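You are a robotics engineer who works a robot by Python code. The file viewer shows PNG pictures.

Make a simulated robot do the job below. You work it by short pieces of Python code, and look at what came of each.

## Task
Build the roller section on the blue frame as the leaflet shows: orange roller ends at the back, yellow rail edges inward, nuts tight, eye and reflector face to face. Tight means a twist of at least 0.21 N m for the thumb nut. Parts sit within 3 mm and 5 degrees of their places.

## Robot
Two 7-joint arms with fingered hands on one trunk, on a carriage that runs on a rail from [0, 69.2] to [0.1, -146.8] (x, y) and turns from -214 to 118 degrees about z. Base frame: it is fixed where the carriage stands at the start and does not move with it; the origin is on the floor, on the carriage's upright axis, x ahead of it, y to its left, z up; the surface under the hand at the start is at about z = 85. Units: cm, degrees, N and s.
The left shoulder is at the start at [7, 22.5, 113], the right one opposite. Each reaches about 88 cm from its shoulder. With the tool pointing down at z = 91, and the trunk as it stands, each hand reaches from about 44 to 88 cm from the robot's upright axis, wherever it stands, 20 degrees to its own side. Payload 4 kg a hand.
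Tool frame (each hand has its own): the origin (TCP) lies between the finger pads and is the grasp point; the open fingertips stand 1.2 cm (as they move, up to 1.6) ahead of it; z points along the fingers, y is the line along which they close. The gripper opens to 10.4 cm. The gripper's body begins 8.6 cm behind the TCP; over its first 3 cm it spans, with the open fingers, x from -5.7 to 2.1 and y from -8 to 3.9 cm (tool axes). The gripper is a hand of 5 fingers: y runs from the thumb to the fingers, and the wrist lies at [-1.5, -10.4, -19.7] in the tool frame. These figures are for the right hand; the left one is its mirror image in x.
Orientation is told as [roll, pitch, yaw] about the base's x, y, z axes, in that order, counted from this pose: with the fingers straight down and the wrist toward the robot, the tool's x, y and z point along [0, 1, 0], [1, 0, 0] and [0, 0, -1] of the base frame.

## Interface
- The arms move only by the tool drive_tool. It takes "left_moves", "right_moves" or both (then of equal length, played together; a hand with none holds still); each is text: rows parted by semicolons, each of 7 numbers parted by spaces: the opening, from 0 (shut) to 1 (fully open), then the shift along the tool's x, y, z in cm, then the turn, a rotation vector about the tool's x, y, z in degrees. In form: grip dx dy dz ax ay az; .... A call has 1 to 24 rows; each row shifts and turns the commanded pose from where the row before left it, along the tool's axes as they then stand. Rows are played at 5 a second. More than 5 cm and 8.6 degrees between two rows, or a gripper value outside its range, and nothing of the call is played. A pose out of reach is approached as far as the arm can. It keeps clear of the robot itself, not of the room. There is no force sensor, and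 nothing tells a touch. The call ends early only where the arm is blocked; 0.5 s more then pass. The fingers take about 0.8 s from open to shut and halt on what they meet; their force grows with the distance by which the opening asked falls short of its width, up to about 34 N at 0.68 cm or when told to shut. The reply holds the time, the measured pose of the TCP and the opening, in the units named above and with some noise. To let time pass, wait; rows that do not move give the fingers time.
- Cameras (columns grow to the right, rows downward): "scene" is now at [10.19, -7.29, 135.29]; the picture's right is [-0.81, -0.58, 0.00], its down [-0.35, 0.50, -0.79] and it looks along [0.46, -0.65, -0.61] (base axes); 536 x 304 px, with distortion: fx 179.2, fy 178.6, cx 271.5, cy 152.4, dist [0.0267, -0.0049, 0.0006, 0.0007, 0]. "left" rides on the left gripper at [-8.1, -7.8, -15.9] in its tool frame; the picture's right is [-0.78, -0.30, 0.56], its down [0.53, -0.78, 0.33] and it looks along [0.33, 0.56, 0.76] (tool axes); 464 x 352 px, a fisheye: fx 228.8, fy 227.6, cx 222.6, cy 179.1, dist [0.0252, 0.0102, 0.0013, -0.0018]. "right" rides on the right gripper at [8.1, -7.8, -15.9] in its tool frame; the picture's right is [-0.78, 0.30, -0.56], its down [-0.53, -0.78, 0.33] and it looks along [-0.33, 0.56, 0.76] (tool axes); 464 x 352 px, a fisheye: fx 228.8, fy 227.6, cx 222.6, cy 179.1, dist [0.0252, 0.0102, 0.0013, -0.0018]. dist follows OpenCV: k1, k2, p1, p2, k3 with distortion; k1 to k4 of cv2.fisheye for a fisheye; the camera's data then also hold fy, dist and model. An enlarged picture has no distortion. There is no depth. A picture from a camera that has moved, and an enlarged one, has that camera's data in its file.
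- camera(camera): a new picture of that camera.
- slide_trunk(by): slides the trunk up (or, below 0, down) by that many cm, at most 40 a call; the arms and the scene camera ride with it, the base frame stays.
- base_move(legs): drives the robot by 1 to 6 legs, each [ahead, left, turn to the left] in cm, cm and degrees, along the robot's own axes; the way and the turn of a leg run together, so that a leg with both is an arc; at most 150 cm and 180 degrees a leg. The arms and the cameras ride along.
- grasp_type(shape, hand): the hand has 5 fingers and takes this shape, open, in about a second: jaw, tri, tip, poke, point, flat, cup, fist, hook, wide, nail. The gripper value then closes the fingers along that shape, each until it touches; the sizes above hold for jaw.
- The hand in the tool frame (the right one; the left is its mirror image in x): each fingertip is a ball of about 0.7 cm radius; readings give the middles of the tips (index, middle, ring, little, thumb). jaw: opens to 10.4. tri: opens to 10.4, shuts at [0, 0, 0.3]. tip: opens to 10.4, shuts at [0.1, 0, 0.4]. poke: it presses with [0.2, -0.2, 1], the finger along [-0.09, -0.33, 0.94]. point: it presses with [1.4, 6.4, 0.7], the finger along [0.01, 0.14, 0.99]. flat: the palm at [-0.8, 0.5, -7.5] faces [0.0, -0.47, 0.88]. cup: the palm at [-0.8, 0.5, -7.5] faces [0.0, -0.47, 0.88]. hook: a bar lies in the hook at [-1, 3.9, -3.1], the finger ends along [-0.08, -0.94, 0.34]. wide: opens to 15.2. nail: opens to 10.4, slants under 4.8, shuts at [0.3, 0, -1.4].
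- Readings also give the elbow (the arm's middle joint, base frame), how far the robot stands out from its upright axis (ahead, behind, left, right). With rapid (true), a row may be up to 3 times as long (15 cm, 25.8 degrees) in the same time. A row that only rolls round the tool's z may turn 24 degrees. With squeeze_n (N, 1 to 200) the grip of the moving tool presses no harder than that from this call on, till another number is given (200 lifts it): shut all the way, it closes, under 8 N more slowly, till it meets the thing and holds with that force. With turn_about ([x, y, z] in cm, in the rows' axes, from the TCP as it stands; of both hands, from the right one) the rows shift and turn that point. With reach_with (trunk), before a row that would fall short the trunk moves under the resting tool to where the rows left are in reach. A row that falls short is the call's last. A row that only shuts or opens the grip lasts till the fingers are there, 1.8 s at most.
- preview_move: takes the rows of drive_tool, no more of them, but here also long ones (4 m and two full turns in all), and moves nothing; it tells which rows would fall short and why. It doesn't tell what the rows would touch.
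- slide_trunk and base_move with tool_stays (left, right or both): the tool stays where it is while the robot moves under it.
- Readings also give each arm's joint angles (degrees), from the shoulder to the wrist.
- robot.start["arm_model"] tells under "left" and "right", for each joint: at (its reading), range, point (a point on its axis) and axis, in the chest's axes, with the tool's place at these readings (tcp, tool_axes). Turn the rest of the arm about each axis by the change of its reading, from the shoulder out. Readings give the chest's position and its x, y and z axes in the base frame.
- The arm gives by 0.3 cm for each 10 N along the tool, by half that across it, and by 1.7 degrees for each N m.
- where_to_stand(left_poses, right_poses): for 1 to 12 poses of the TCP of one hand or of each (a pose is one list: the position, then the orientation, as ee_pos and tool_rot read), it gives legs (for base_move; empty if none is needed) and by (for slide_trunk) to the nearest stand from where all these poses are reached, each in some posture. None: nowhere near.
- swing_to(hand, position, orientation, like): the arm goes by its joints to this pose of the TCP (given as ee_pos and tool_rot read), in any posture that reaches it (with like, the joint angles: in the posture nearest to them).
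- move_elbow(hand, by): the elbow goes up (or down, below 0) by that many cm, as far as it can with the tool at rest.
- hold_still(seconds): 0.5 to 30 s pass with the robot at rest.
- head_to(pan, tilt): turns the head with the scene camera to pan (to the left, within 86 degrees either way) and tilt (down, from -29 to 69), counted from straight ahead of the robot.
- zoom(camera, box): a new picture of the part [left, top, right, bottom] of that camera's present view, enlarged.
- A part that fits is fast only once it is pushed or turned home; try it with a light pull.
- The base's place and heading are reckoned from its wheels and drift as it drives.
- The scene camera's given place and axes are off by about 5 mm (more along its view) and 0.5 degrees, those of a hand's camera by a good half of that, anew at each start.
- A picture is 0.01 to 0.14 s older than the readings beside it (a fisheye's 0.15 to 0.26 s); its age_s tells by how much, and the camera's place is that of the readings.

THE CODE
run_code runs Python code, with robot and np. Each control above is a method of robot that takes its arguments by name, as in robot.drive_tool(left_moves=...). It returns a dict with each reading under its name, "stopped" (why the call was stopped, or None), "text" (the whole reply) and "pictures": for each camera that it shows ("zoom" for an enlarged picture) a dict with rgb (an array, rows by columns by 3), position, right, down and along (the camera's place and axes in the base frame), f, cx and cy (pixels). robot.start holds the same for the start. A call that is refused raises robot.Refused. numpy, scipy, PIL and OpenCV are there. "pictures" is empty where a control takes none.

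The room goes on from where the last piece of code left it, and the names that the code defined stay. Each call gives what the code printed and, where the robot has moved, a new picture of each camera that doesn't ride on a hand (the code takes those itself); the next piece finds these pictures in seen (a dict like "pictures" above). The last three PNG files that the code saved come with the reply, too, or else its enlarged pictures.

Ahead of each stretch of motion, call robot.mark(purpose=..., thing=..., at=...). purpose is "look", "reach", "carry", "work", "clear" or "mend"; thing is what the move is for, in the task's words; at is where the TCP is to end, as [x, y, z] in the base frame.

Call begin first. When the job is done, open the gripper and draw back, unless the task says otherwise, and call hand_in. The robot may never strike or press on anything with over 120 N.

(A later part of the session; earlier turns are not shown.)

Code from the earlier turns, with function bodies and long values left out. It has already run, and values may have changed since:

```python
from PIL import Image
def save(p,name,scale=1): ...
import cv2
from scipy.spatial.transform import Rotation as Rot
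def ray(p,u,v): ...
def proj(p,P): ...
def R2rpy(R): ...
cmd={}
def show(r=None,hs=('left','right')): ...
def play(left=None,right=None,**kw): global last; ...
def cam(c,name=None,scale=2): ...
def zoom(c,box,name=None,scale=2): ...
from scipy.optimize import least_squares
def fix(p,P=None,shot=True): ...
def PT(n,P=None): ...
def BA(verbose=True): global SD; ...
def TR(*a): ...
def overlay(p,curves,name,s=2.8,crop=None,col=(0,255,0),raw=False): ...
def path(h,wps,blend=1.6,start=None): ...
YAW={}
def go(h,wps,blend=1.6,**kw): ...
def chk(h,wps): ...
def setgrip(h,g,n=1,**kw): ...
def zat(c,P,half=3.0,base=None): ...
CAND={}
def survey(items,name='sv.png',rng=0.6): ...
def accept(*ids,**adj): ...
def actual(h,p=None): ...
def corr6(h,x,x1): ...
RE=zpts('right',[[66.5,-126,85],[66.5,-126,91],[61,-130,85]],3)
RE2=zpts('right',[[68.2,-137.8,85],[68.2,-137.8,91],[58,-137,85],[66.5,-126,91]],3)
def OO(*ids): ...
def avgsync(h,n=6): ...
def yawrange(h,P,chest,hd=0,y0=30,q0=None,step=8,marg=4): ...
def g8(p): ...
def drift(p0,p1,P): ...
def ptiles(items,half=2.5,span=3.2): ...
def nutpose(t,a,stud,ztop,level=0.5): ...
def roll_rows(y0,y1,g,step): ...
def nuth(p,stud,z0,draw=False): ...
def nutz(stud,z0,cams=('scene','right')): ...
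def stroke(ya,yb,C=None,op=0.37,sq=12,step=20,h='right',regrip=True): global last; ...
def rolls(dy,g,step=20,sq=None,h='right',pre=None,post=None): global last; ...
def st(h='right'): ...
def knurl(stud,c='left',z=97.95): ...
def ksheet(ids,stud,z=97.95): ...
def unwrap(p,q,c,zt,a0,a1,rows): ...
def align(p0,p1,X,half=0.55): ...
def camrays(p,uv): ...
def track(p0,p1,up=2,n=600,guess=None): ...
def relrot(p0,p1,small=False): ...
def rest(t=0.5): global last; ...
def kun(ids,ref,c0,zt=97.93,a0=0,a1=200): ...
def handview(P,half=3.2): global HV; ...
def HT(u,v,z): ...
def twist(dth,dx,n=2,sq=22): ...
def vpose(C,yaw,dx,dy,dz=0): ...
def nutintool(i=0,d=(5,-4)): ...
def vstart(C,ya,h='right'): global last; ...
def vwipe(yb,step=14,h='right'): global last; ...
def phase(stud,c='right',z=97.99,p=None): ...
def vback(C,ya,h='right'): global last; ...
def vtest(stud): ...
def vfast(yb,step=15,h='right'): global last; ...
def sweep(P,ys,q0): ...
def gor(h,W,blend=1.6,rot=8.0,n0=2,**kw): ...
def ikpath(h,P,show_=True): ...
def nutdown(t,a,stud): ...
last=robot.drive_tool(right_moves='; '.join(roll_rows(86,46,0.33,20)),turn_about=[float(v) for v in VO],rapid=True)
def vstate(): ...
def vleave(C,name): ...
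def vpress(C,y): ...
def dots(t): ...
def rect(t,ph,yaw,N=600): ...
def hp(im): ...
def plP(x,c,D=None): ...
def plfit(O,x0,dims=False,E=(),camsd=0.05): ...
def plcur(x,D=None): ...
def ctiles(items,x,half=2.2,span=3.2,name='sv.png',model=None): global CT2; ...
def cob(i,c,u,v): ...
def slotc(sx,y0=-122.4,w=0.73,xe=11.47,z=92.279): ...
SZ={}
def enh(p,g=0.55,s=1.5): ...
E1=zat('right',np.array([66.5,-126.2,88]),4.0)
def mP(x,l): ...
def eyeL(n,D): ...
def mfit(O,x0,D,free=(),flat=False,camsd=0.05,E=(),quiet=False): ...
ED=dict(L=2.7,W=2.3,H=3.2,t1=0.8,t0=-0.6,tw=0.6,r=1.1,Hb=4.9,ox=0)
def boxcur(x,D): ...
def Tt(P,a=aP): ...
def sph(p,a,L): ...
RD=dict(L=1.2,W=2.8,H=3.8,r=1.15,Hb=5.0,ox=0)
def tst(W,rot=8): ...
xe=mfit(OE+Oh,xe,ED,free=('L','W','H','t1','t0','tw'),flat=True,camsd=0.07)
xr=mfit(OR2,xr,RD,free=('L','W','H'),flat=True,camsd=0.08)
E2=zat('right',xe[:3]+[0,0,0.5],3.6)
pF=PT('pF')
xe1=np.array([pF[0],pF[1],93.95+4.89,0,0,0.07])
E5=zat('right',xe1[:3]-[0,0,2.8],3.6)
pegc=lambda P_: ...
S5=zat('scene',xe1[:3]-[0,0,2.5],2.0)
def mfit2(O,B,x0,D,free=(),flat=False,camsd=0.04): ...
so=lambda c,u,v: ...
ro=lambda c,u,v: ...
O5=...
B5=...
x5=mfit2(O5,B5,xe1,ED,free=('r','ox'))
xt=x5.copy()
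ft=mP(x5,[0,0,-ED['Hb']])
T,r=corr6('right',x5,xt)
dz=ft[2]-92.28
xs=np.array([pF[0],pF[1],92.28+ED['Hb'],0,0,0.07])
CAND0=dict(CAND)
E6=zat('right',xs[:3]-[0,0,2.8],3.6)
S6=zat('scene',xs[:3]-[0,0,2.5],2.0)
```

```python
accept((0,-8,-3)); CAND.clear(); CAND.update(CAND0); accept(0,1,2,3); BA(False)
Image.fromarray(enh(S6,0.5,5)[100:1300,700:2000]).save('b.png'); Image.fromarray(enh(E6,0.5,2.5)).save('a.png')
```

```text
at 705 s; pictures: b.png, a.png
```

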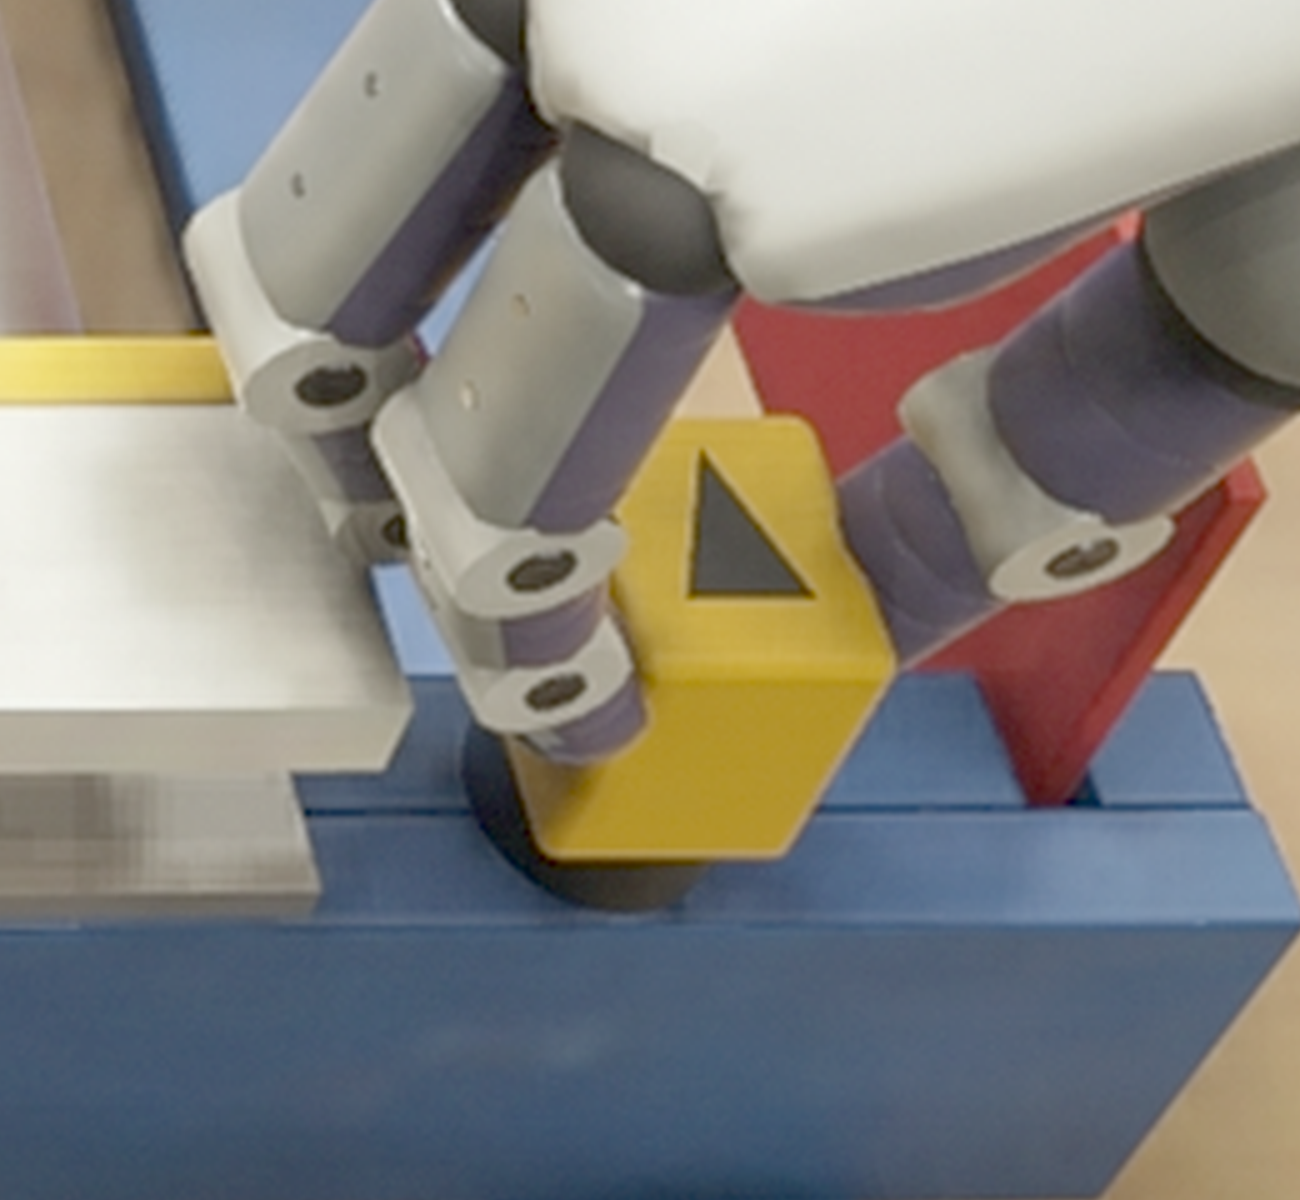

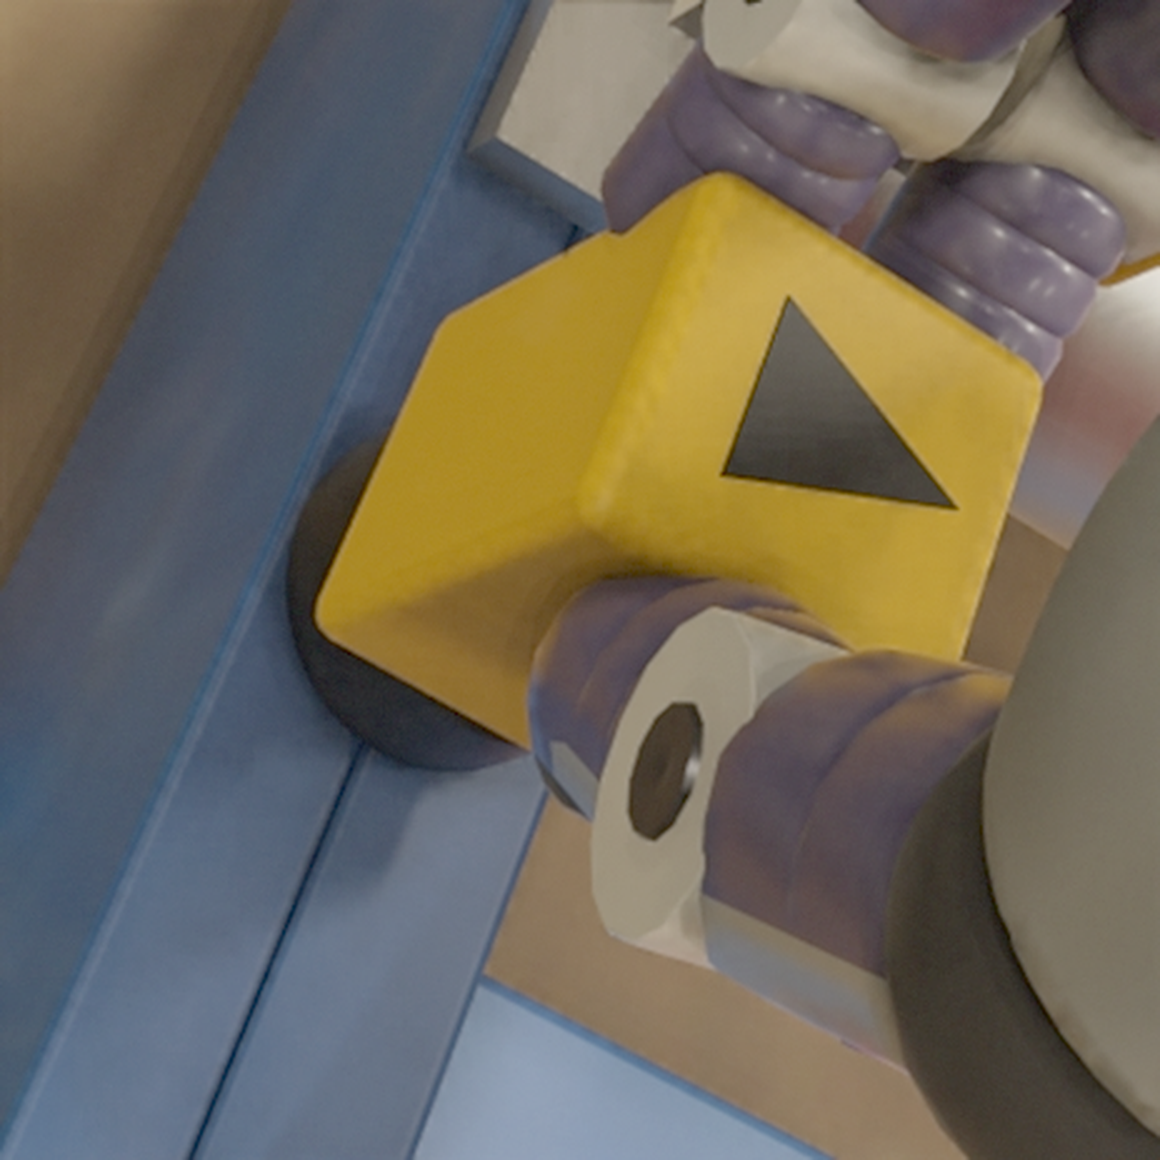

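```python
so=lambda c,u,v:(c,S6,u+700,v+100,5); ro=lambda c,u,v:(c,E6,u,v,2.5)
O6=[so('tip',702,448),so('b1',689,598),so('b2',817,597),so((1,-1,0),806,417),so((-1,-1,0),900,670),so((-1,-1,1),785,859),so((-1,1,1),542,859),
    ro('tip',959,509),ro('b1',789,295),ro('b2',722,475),ro((-1,1,0),715,165),ro((1,1,0),1047,373),ro((-1,-1,0),582,510),ro((-1,1,1),443,318),ro((-1,-1,1),311,626)]
B6=[so('b',462,770),so('b',485,832),so('b',625,912),so('b',682,893),ro('b',288,570),ro('b',310,680),ro('b',370,748),ro('b',445,771),ro('b',325,480)]
x6=mfit2(O6,B6,xs,ED)
print(x6-x5, 'foot z',mP(x6,[0,0,-ED['Hb']]))
```

```text
pose [  39.646 -117.666   97.446    0.1     -0.759   -0.105] +- [0.04  0.032 0.062 0.225 0.236 0.465] 
 {} cam [ 0. -0.  0. -0.  0. -0.] max res 1.0 
 foot [  39.695 -117.658   92.555]
[ 0.094 -0.    -1.523  0.141  1.186  0.331] foot z [  39.711 -117.658   92.555]
at 705 s; pictures: none, as the robot has not moved
```

```python
p0=cmd['right'][0].copy()
robot.mark(purpose='work',thing='eye',at=(p0-[0,0,0.3]).tolist())
gor('right',[(p0-[0,0,0.55],None,0.1,0.2)],squeeze_n=20); st()
E7=zat('right',xs[:3]-[0,0,2.8],3.6); S7=zat('scene',xs[:3]-[0,0,2.5],2.0)
Image.fromarray(np.hstack([overlay(E7,boxcur(xs,ED),None,1.7)[:788],overlay(S7,boxcur(xs,ED),None,4,crop=(700,200,1500,988))])).save('a.png')
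```

```text
yaw 90.33611241828774 lag [0.32 0.24 0.63] [0.47 0.33 0.72] rot [ 1.1  -0.4   0.06] [ 1.18 -0.39  0.08] gap 1.48 [[0.87, 1.32, 0.39], [-0.9, 1.26, 0.31], [-0.02, -1.52, 0.22]]
at 706 s; pictures: scene, a.png
```

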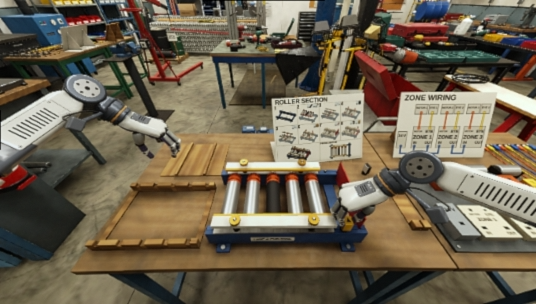

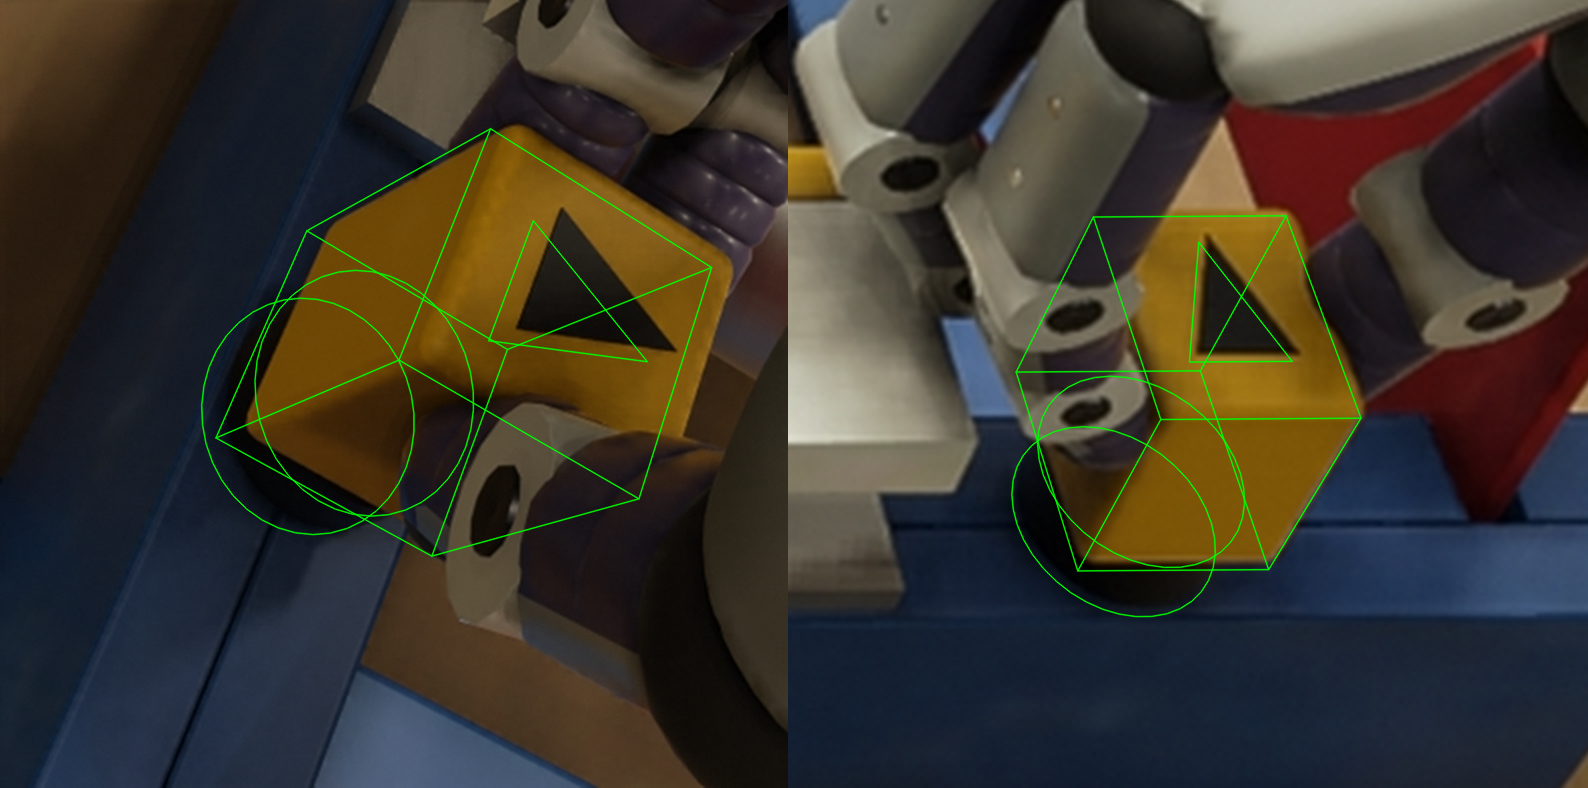

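```python
def prof(p,x,D,z,angs,rs=np.linspace(0.9,1.5,61)):
    q=fix(p); g=cv2.GaussianBlur(p['rgb'].astype(np.float32).mean(2),(0,0),0.8); out=[]
    for t in angs:
        Ps=np.array([mP(x,[r_*np.cos(np.radians(t)),r_*np.sin(np.radians(t)),z]) for r_ in rs]); uv=proj(q,Ps).astype(np.float32)
        v=cv2.remap(g,uv[:,0][None],uv[:,1][None],cv2.INTER_LINEAR)[0]; d=np.gradient(np.log(v+5)); i=np.argmax(d); out.append((t,round(rs[i],2),round(float(d[i])*100,1)))
    return out
for nm,p_,x_ in [('E1',E1,xe),('E2',E2,xe),('RE2',RE2,xe),('E5',E5,x5),('S5',S5,x5),('E6',E6,x6),('S6',S6,x6)]:
    d=fix(p_)['position']-x_[:3]; az=np.degrees(np.arctan2(d[1],d[0]))-x_[5]
    print(nm,'el %.0f'%np.degrees(np.arctan2(d[2]+4.9,np.hypot(d[0],d[1]))),[(round(t-az),r_,s_) for t,r_,s_ in prof(p_,x_,ED,-ED['Hb'],az+np.arange(-90,91,15))])
```

```text
E1 el 47 [(-90, np.float64(1.15), 9.2), (-75, np.float64(1.17), 15.6), (-60, np.float64(1.16), 19.4), (-45, np.float64(1.19), 11.2), (-30, np.float64(1.2), 11.7), (-15, np.float64(1.2), 10.3), (0, np.float64(1.21), 12.0), (15, np.float64(1.23), 18.6), (30, np.float64(1.23), 21.5), (45, np.float64(1.2), 20.9), (60, np.float64(1.23), 18.5), (75, np.float64(1.22), 8.7), (90, np.float64(1.31), 4.3)]
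E2 el 64 [(-90, np.float64(1.29), 1.9), (-75, np.float64(1.2), 11.9), (-60, np.float64(1.2), 19.6), (-45, np.float64(1.2), 17.8), (-30, np.float64(1.2), 19.5), (-15, np.float64(1.19), 22.2), (0, np.float64(1.19), 19.9), (15, np.float64(1.18), 17.7), (30, np.float64(1.18), 22.6), (45, np.float64(1.18), 19.3), (60, np.float64(1.18), 14.4), (75, np.float64(1.19), 9.6), (90, np.float64(1.12), 5.8)]
RE2 el 50 [(-90, np.float64(1.13), 7.0), (-75, np.float64(1.12), 11.2), (-60, np.float64(1.13), 10.6), (-45, np.float64(1.2), 9.6), (-30, np.float64(1.19), 7.5), (-15, np.float64(1.24), 7.0), (0, np.float64(1.25), 10.9), (15, np.float64(1.22), 13.2), (30, np.float64(1.19), 14.6), (45, np.float64(1.19), 15.4), (60, np.float64(1.21), 11.6), (75, np.float64(1.18), 5.9), (90, np.float64(1.16), 7.1)]
E5 el 61 [(-90, np.float64(1.45), 1.2), (-75, np.float64(1.19), 8.4), (-60, np.float64(1.22), 16.2), (-45, np.float64(1.24), 22.3), (-30, np.float64(1.24), 21.5), (-15, np.float64(1.27), 11.7), (0, np.float64(1.33), 16.8), (15, np.float64(1.23), 14.0), (30, np.float64(1.22), 27.6), (45, np.float64(1.21), 24.1), (60, np.float64(1.19), 20.3), (75, np.float64(0.92), 11.1), (90, np.float64(1.17), 11.4)]
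S5 el 57 [(-90, np.float64(0.93), 4.3), (-75, np.float64(1.18), 13.0), (-60, np.float64(1.17), 7.5), (-45, np.float64(1.19), 8.2), (-30, np.float64(1.2), 10.1), (-15, np.float64(1.4), 4.2), (0, np.float64(1.5), 5.1), (15, np.float64(1.38), 4.1), (30, np.float64(1.17), 10.1), (45, np.float64(1.17), 7.4), (60, np.float64(1.17), 5.8), (75, np.float64(1.11), 3.7), (90, np.float64(1.48), 3.6)]
E6 el 61 [(-90, np.float64(1.3), 3.9), (-75, np.float64(1.4), 7.1), (-60, np.float64(1.24), 10.1), (-45, np.float64(1.23), 14.9), (-30, np.float64(1.23), 13.5), (-15, np.float64(1.23), 15.1), (0, np.float64(1.23), 12.8), (15, np.float64(1.24), 9.5), (30, np.float64(1.23), 11.8), (45, np.float64(1.21), 10.3), (60, np.float64(1.2), 12.1), (75, np.float64(1.18), 15.7), (90, np.float64(1.17), 11.2)]
S6 el 57 [(-90, np.float64(0.9), 4.9), (-75, np.float64(1.18), 7.3), (-60, np.float64(1.18), 6.3), (-45, np.float64(1.19), 8.1), (-30, np.float64(1.2), 7.2), (-15, np.float64(1.23), 9.6), (0, np.float64(1.22), 9.6), (15, np.float64(1.25), 7.5), (30, np.float64(1.2), 9.2), (45, np.float64(1.18), 7.8), (60, np.float64(1.41), 3.5), (75, np.float64(1.2), 3.7), (90, np.float64(1.29), 1.3)]
at 706 s; pictures: none, as the robot has not moved
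```

```python
ED.update(Hb=4.96,r=1.18,ox=0)
xs=np.array([pF[0],pF[1],92.28+ED['Hb'],0,0,0.07])
p0=cmd['right'][0].copy()
robot.mark(purpose='clear',thing='eye',at=(p0+[0,0,0.7]).tolist())
go('right',[(p0+[0,0,0.65],None,0.1,0.35)])
setgrip('right',0.28); rest(0.5); st()
E8=zat('right',xs[:3]-[0,0,2.8],3.6); S8=zat('scene',xs[:3]-[0,0,2.5],2.0)
Image.fromarray(np.hstack([overlay(E8,boxcur(xs,ED),None,1.7)[:788],overlay(S8,boxcur(xs,ED),None,4,crop=(700,200,1500,988))])).save('a.png')
```

```text
yaw 90.33611241828774 lag [0.16 0.31 0.16] [0.29 0.12 0.19] rot [ 1.4  -0.6   0.06] [ 1.51 -0.5   0.06] gap 3.05 [[0.89, 2.08, 0.48], [-0.87, 2.08, 0.28], [-0.06, -2.32, 0.26]]
at 709 s; pictures: scene, a.png
```

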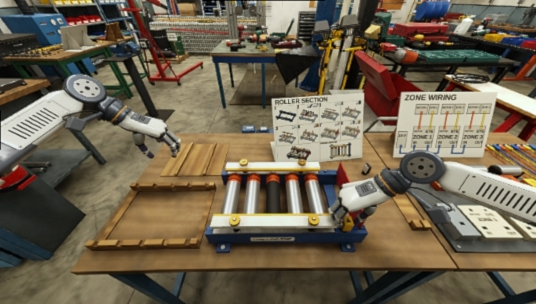

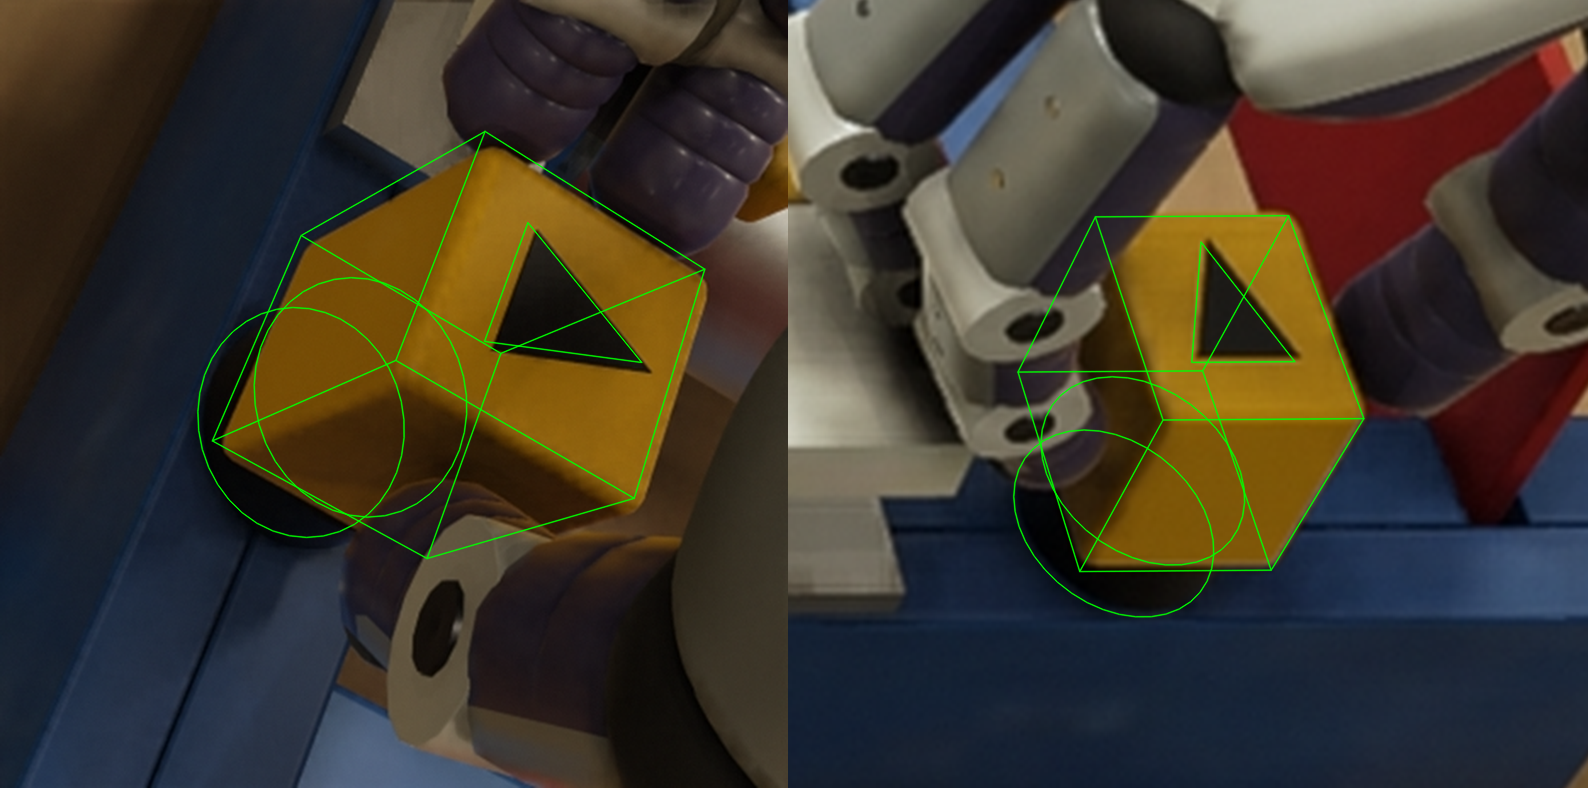

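```python
survey({'scene':['pB','sFR','sBR'],'right':['sFR']},name='b.png'); CAND0=dict(CAND)
ptiles({'right':['cFRo']})
def tri_pts(p,x,D,thr=None):
    """sub-pixel triangle vertices by fitting lines to its three edges"""
    q=fix(p); V=proj(q,np.array([mP(x,eyeL(n,D)) for n in ('tip','b1','b2')])); im=p['rgb'].astype(np.float32)[...,0]
    c=V.mean(0); sz=np.linalg.norm(V[1]-V[2]); x0_,y0_=np.maximum(0,(c-1.3*sz).astype(int)); sub=im[y0_:int(c[1]+1.3*sz),x0_:int(c[0]+1.3*sz)]
    up=cv2.resize(sub,None,fx=4,fy=4,interpolation=cv2.INTER_CUBIC); ci=((c-[x0_,y0_]+.5)*4).astype(int)
    dark=np.median(up[ci[1]-6:ci[1]+6,ci[0]-6:ci[0]+6]); ring=[cv2.getRectSubPix(im,(1,1),tuple(map(float,proj(q,mP(x,l))[0])))[0,0] for l in ([0.4,0.6,0],[0.4,-0.6,0],[-0.85,0,0])]
    m=(up<(dark+min(ring))/2).astype(np.uint8); n_,lab=cv2.connectedComponents(m); m=(lab==lab[ci[1],ci[0]]).astype(np.uint8)
    cnt=max(cv2.findContours(m,cv2.RETR_EXTERNAL,cv2.CHAIN_APPROX_NONE)[0],key=len)
    ar,t_=cv2.minEnclosingTriangle(cnt.astype(np.float32)); t_=(t_.reshape(3,2)+.5)/4-.5+[x0_,y0_]
    t_=np.array([t_[np.argmin(np.linalg.norm(t_-v,axis=1))] for v in V]); M=cv2.moments(m); cen=(np.array([M['m10'],M['m01']])/M['m00']+.5)/4-.5+[x0_,y0_]
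    return t_-t_.mean(0)+cen,cen
```

```text
0 scene pB off [-0.052  0.023] score 7.9
1 scene sFR off [-0.001 -0.007] score 10.1
2 scene sBR off [ 0.015 -0.001] score 8.3
3 right sFR off [ 0.061 -0.147] score 7.4
at 709 s; pictures: b.png, sv.png
```

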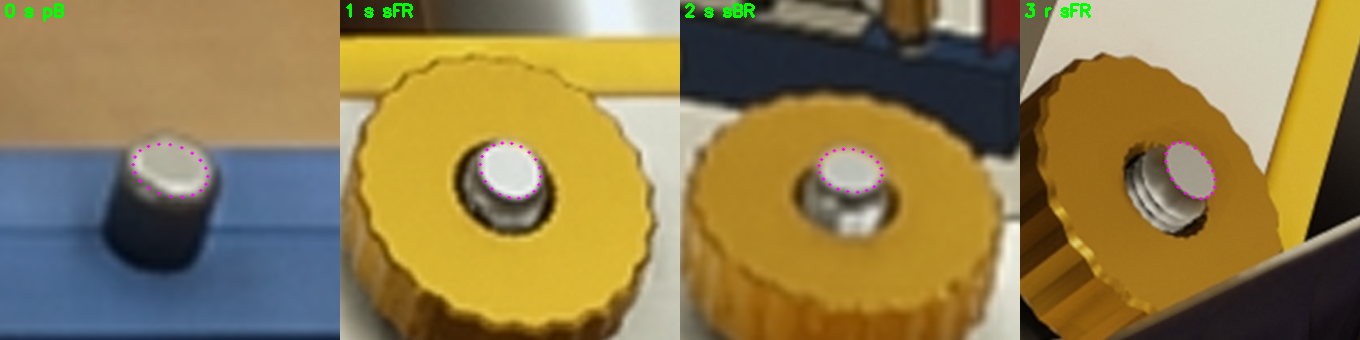

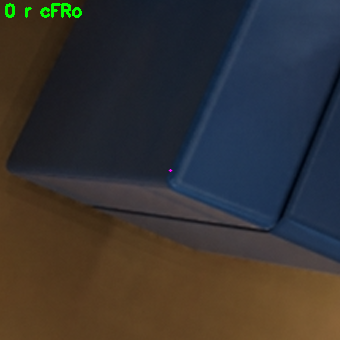

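```python
accept((0,-1,17)); CAND.clear(); CAND.update(CAND0); accept(0,1,2,3); BA(False)
def tri3(pp,x):
    R_=[tri_pts(p_,x,ED) for p_ in pp]; V=[TR(*[(p_,r_[0][i][0],r_[0][i][1],1) for p_,r_ in zip(pp,R_)])[0] for i in range(3)]
    C,e_=TR(*[(p_,r_[1][0],r_[1][1],1) for p_,r_ in zip(pp,R_)]); d=V[0]-(V[1]+V[2])/2
    print('cen',C,e_,'yaw %.1f'%np.degrees(np.arctan2(d[1],d[0]))); return C
tri3([E5,S5],x5); tri3([E6,S6],x6); tri3([E8,S8],x6); tri3([E1,E2,RE,RE2,SZ[1]],xe)
print('centroid offset',(ED['t1']+2*ED['t0'])/3)
```

```text
cen [  39.49  -117.665   98.937] [0.01, 0.01] yaw -0.4
cen [  39.583 -117.663   97.428] [0.0, 0.0] yaw -1.6
cen [  39.596 -117.661   97.408] [0.01, 0.01] yaw -0.4
cen [  67.573 -125.794   89.821] [0.01, 0.04, 0.02, 0.06, 0.06] yaw -39.1
centroid offset -0.06820147695787293
at 709 s; pictures: none, as the robot has not moved
```

```python
p0=cmd['right'][0].copy(); print(p0)
Tt_=np.array([pF[0]-0.25,pF[1]-0.2,98.95])
robot.mark(purpose='work',thing='eye',at=[float(pF[0]),float(pF[1]),98.3])
go('right',[(p0+[0,0,1.7],None,0.28,1.0),(Tt_,[0,0,90.2],0.27,0.6)],blend=0.3)
setgrip('right',0.0,squeeze_n=20); st()
gor('right',[(Tt_-[0,0,0.55],None,0,0.3),(Tt_-[0,0,1.8],None,0,0.25)],blend=0.1); st()
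S9=zat('scene',xs[:3]-[0,0,2.5],2.0); E9=zat('right',xs[:3]-[0,0,2.8],3.6)
Image.fromarray(np.hstack([overlay(E9,boxcur(xs,ED),None,1.7)[:788],overlay(S9,boxcur(xs,ED),None,4,crop=(700,200,1500,988))])).save('a.png')
```

```text
[  39.508 -117.799   96.832]
yaw 90.20000000000003 lag [ 0.19  0.27 -0.24] [ 0.13  0.26 -0.17] rot [ 0.2 -0.3  0.2] [ 0.1  -0.1   0.32] gap 0.0 [[0.86, 0.1, 0.36], [-0.89, 0.24, 0.27], [-0.04, -0.43, 0.14]]
yaw 90.20000000000003 lag [0.27 0.47 1.58] [0.34 0.43 1.59] rot [-0.2 -0.7  0.2] [-0.32 -0.7   0.12] gap 0.0 [[0.95, 0.16, 0.29], [-0.92, -0.22, 0.07], [0.09, 0.03, 0.1]]
at 714 s; pictures: scene, a.png
```

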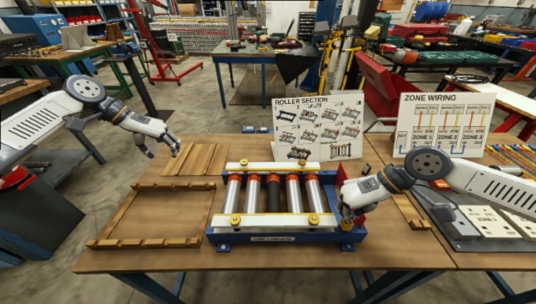

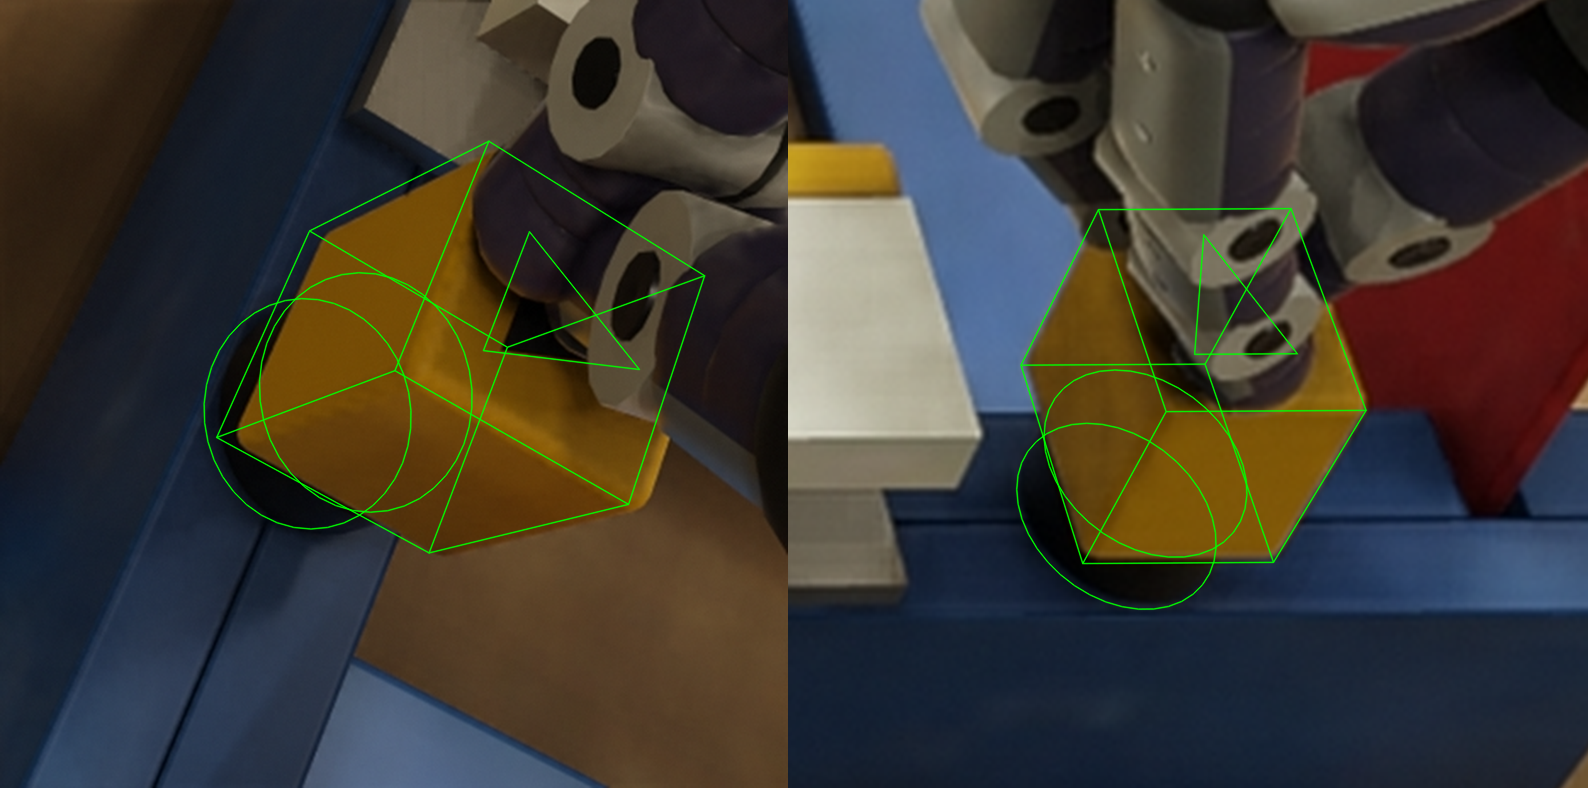

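```python
p0=cmd['right'][0].copy(); pB=PT('pB'); e_=xr[:3]
for ya in (-79,11):
    print('== refl',ya)
    W=[(p0+[0,0,5],None,0.0),(np.r_[e_[0]-3,e_[1]+2,101],[0,0,ya],0.25),(e_+[0,0,3],None,0.25),(e_-[0,0,0.4],None,0.25),(np.r_[e_[:2],104],None,0.25),(np.r_[pB[:2],104],[0,0,ya+79],0.25),(np.r_[pB[:2],97],None,0.25)]
    P=path('right',W); print(len(P)); print(chk('right',W).split('\n')[0]); ikpath('right',P)
print(robot.start['arm_model']['right'] if False else [j['range'] for j in robot.start['arm_model']['right']['joints']] if 'joints' in robot.start['arm_model']['right'] else robot.start['arm_model']['right'].keys())
```

```text
== refl -79
42
every row is in reach
min [  73.   36.  -99.   57.   49.  -96.  -50.    0.   15. -151.  118.] 
max [  97.   78.  -72.  122.  113.  -56.  107.    0.   35. -137.  125.] 
end [  82.   49.  -88.  100.   53.  -65.   59.    0.   30. -143.  119.] step [ 5.  4.  4.  7.  6.  5. 10.]
== refl 11
31
every row is in reach
min [  67.   38.  -78.   63.   77.  -85.  -70.    0.   17. -151.  114.] 
max [  78.   75.  -62.  121.  113.  -48.    6.    0.   34. -138.  120.] 
end [  73.   38.  -66.   63.  107.  -81.  -70.    0.   34. -138.  115.] step [4. 3. 3. 6. 5. 5. 7.]
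dict_keys(['at', 'range', 'point', 'axis', 'slides', 'tcp', 'tool_axes'])
at 714 s; pictures: scene
```

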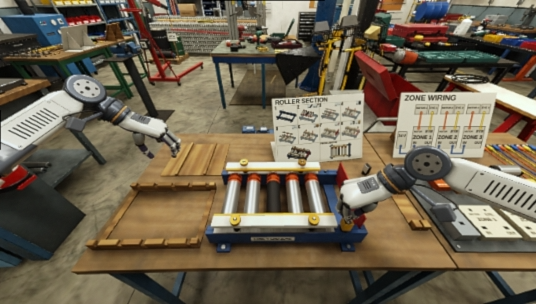

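```python
sc=cam('scene'); lc=cam('left')
LS=zoom('scene',[262,88,372,170]); LL=zoom('left',[70,30,215,145])
save(LS,'a.png',2); save(LL,'b.png',2)
```

```text
at 714 s; pictures: a.png, b.png
```

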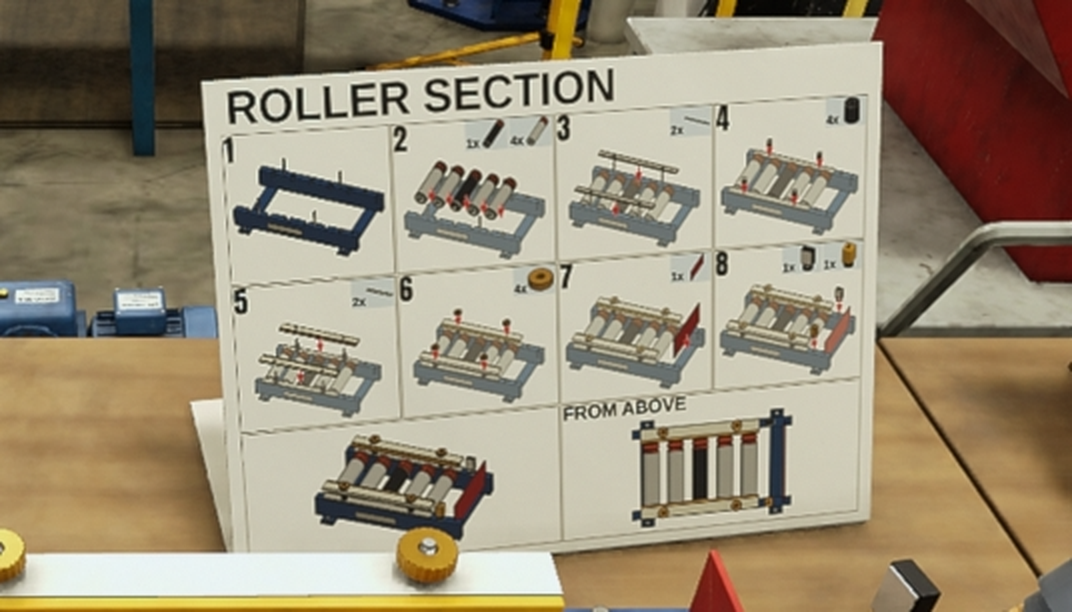

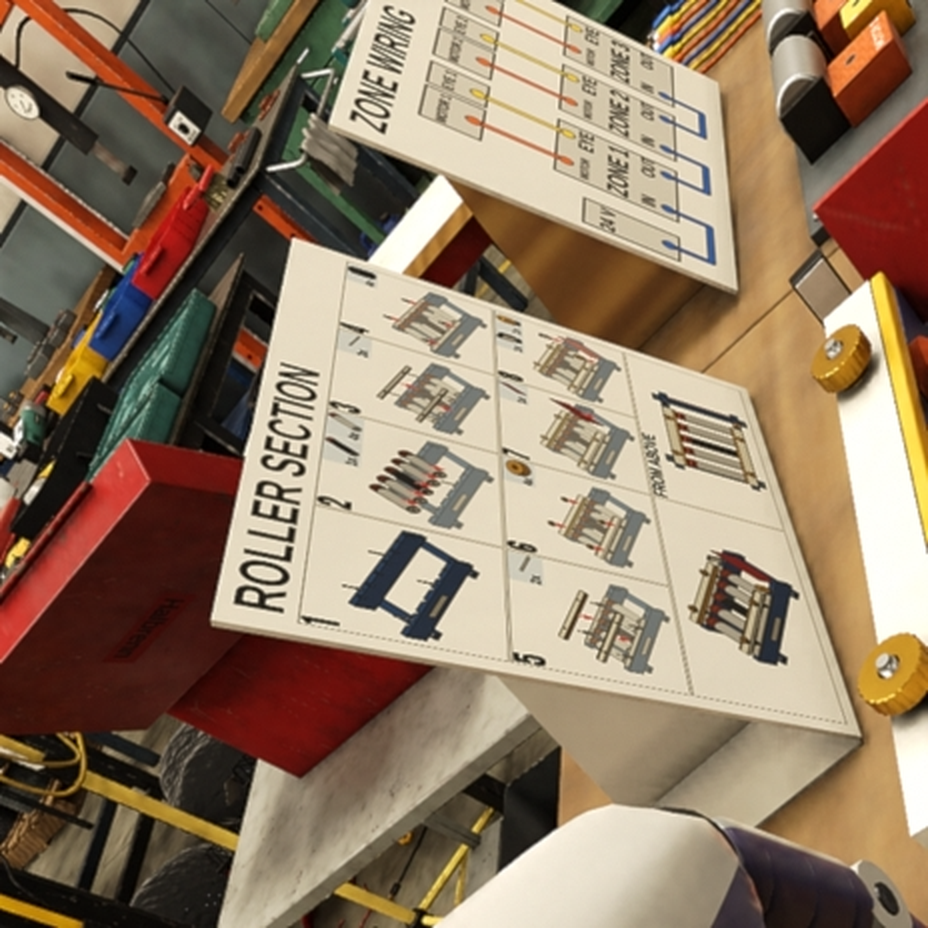

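```python
TL=TR((LS,202,82,2),(LL,213,622,2)); TRr=TR((LS,882,42,2),(LL,292,240,2)); BR=TR((LS,869,520,2),(LL,748,390,2)); print(TL,TRr,BR)
nL=np.cross(TL[0]-TRr[0],BR[0]-TRr[0]); nL/=np.linalg.norm(nL); nL*=-np.sign(nL[0]); print(nL)
HP=np.array([[8.1,-7.8,-15.9],[-5.8,0,-8],[-5.8,4,-8],[2.4,4.5,-4],[2.4,-5,-8],[-1.5,-10.4,-19.7],[0,0,1.1]]); HR=np.array([3,0,0,0,0,5,0])
p0=cmd['right'][0].copy()
hv=np.r_[e_[0]-0.3,e_[1]-0.2,92.8]
W=[(p0+[0,0,2.6],None,0.0,1.0),(p0+[1.5,-1.5,6.5],[0,0,80],0.05,3),(np.r_[e_[0]-4,e_[1]+2.5,102],[0,0,-72],0.24,4),(hv+[0,0,3],[0,0,-79.1],0.25,3),(hv,None,0.25,1.6)]
P=path('right',W,rot=17)
for p_,R_,g_ in P+[(hv-[0,0,3.2],P[-1][1],0)]:
    Q=p_+HP@R_.T; print(np.round(p_,1),round(R2rpy(R_)[2]),'leaflet',round(((Q-BR[0])@nL-HR).min(),1))
ikpath('right',P); print(chk('right',W))
```

```text
(array([ 87.259, -96.909, 111.286]), [0.0, 0.0]) (array([  93.431, -138.569,  111.279]), [0.05, 0.05]) (array([  78.398, -140.596,   85.309]), [0.04, 0.04])
[-0.854 -0.127  0.504]
[  39.5 -117.9   97.4] 90 leaflet 35.1
[  39.5 -117.9   98.3] 90 leaflet 35.5
[  39.5 -117.9   99.3] 90 leaflet 36.0
[  39.9 -118.3  100.9] 87 leaflet 36.4
[  41.1 -119.4  102.9] 79 leaflet 36.2
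[  43.2 -120.9  103.5] 66 leaflet 34.7
[  45.7 -122.6  103.3] 50 leaflet 32.9
[  48.2 -124.3  103.1] 33 leaflet 31.5
[  50.7 -126.   103. ] 17 leaflet 29.2
[  53.2 -127.7  102.8] 1 leaflet 26.6
[  55.7 -129.4  102.6] -15 leaflet 24.3
[  58.2 -131.1  102.4] -32 leaflet 22.4
[  60.7 -132.8  102.3] -48 leaflet 20.8
[  63.2 -134.4  102. ] -63 leaflet 19.5
[  65.1 -135.8  100.8] -73 leaflet 17.7
[  66.5 -136.8   98.5] -76 leaflet 15.1
[  67.7 -137.7   96.3] -78 leaflet 12.8
[  68.2 -138.    94.6] -79 leaflet 11.4
[  68.2 -138.    93.3] -79 leaflet 10.8
[  68.2 -138.    92.8] -79 leaflet 10.5
[  68.2 -138.    89.6] -79 leaflet 8.9
min [  72.   37.  -96.   58.   49.  -97.  -51.    0.   15. -151.  119.] 
max [  89.   79.  -70.  122.  111.  -58.  105.    0.   35. -138.  122.] 
end [  83.   37.  -95.   58.   54.  -87.  105.    0.   35. -138.  119.] step [ 4.  6.  6. 12. 12.  9. 19.]
every row is in reach
right fingertips at the last pose, as now bent (base frame): [[69.3, -137.7, 92.3], [67.5, -137.8, 92.5], [65.9, -137.8, 99.2], [64.7, -137.9, 99.6], [68.5, -137.8, 92.5]]
at 714 s; pictures: scene
```

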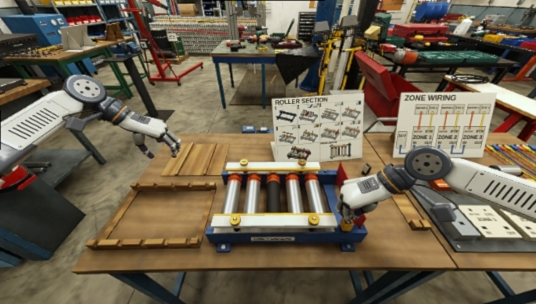

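```python
P=path('right',W,rot=12)
robot.mark(purpose='clear',thing='eye',at=(p0+[0,0,3]).tolist())
play(right=P[:3],squeeze_n=10)
robot.mark(purpose='reach',thing='reflector',at=[float(e_[0]),float(e_[1]),89.4])
play(right=P[3:]+[P[-1]]*2,rapid=True); YAW['right']=-79.1
show(hs=['right']); st()
F3=zat('right',xr[:3]+[0,0,0.0],3.8); a=actual('right',F3); tp=np.array(last['right_fingertips'])[[0,1,4]]
overlay(F3,boxcur(xr,RD)+sph(F3,a,[(t,0.72) for t in tp]),'a.png',2)
S10=zat('scene',xs[:3]-[0,0,2.5],2.0); overlay(S10,boxcur(xs,ED),'b.png',3)
```

```text
right [68.23, -137.69, 92.79] [-0.2, 0.2, -79.1] gap 2.44 J [77.0, 36.0, -83.0, 58.0, 46.0, -91.0, 102.0] elb [35.0, -138.0, 116.0]
t 720.5 base [-0.12, -96.33, -0.7] chest [0.14, -95.92, 122.44]
yaw -79.1 lag [ 0.07  0.33 -0.01] [ 0.32  0.33 -0.04] rot [-0.2  0.2  0. ] [-0.07  0.23  0.05] gap 2.44 [[0.93, 1.97, 0.36], [-0.79, 2.06, 0.4], [0.05, -2.06, 0.25]]
at 720 s; pictures: scene, a.png, b.png
```

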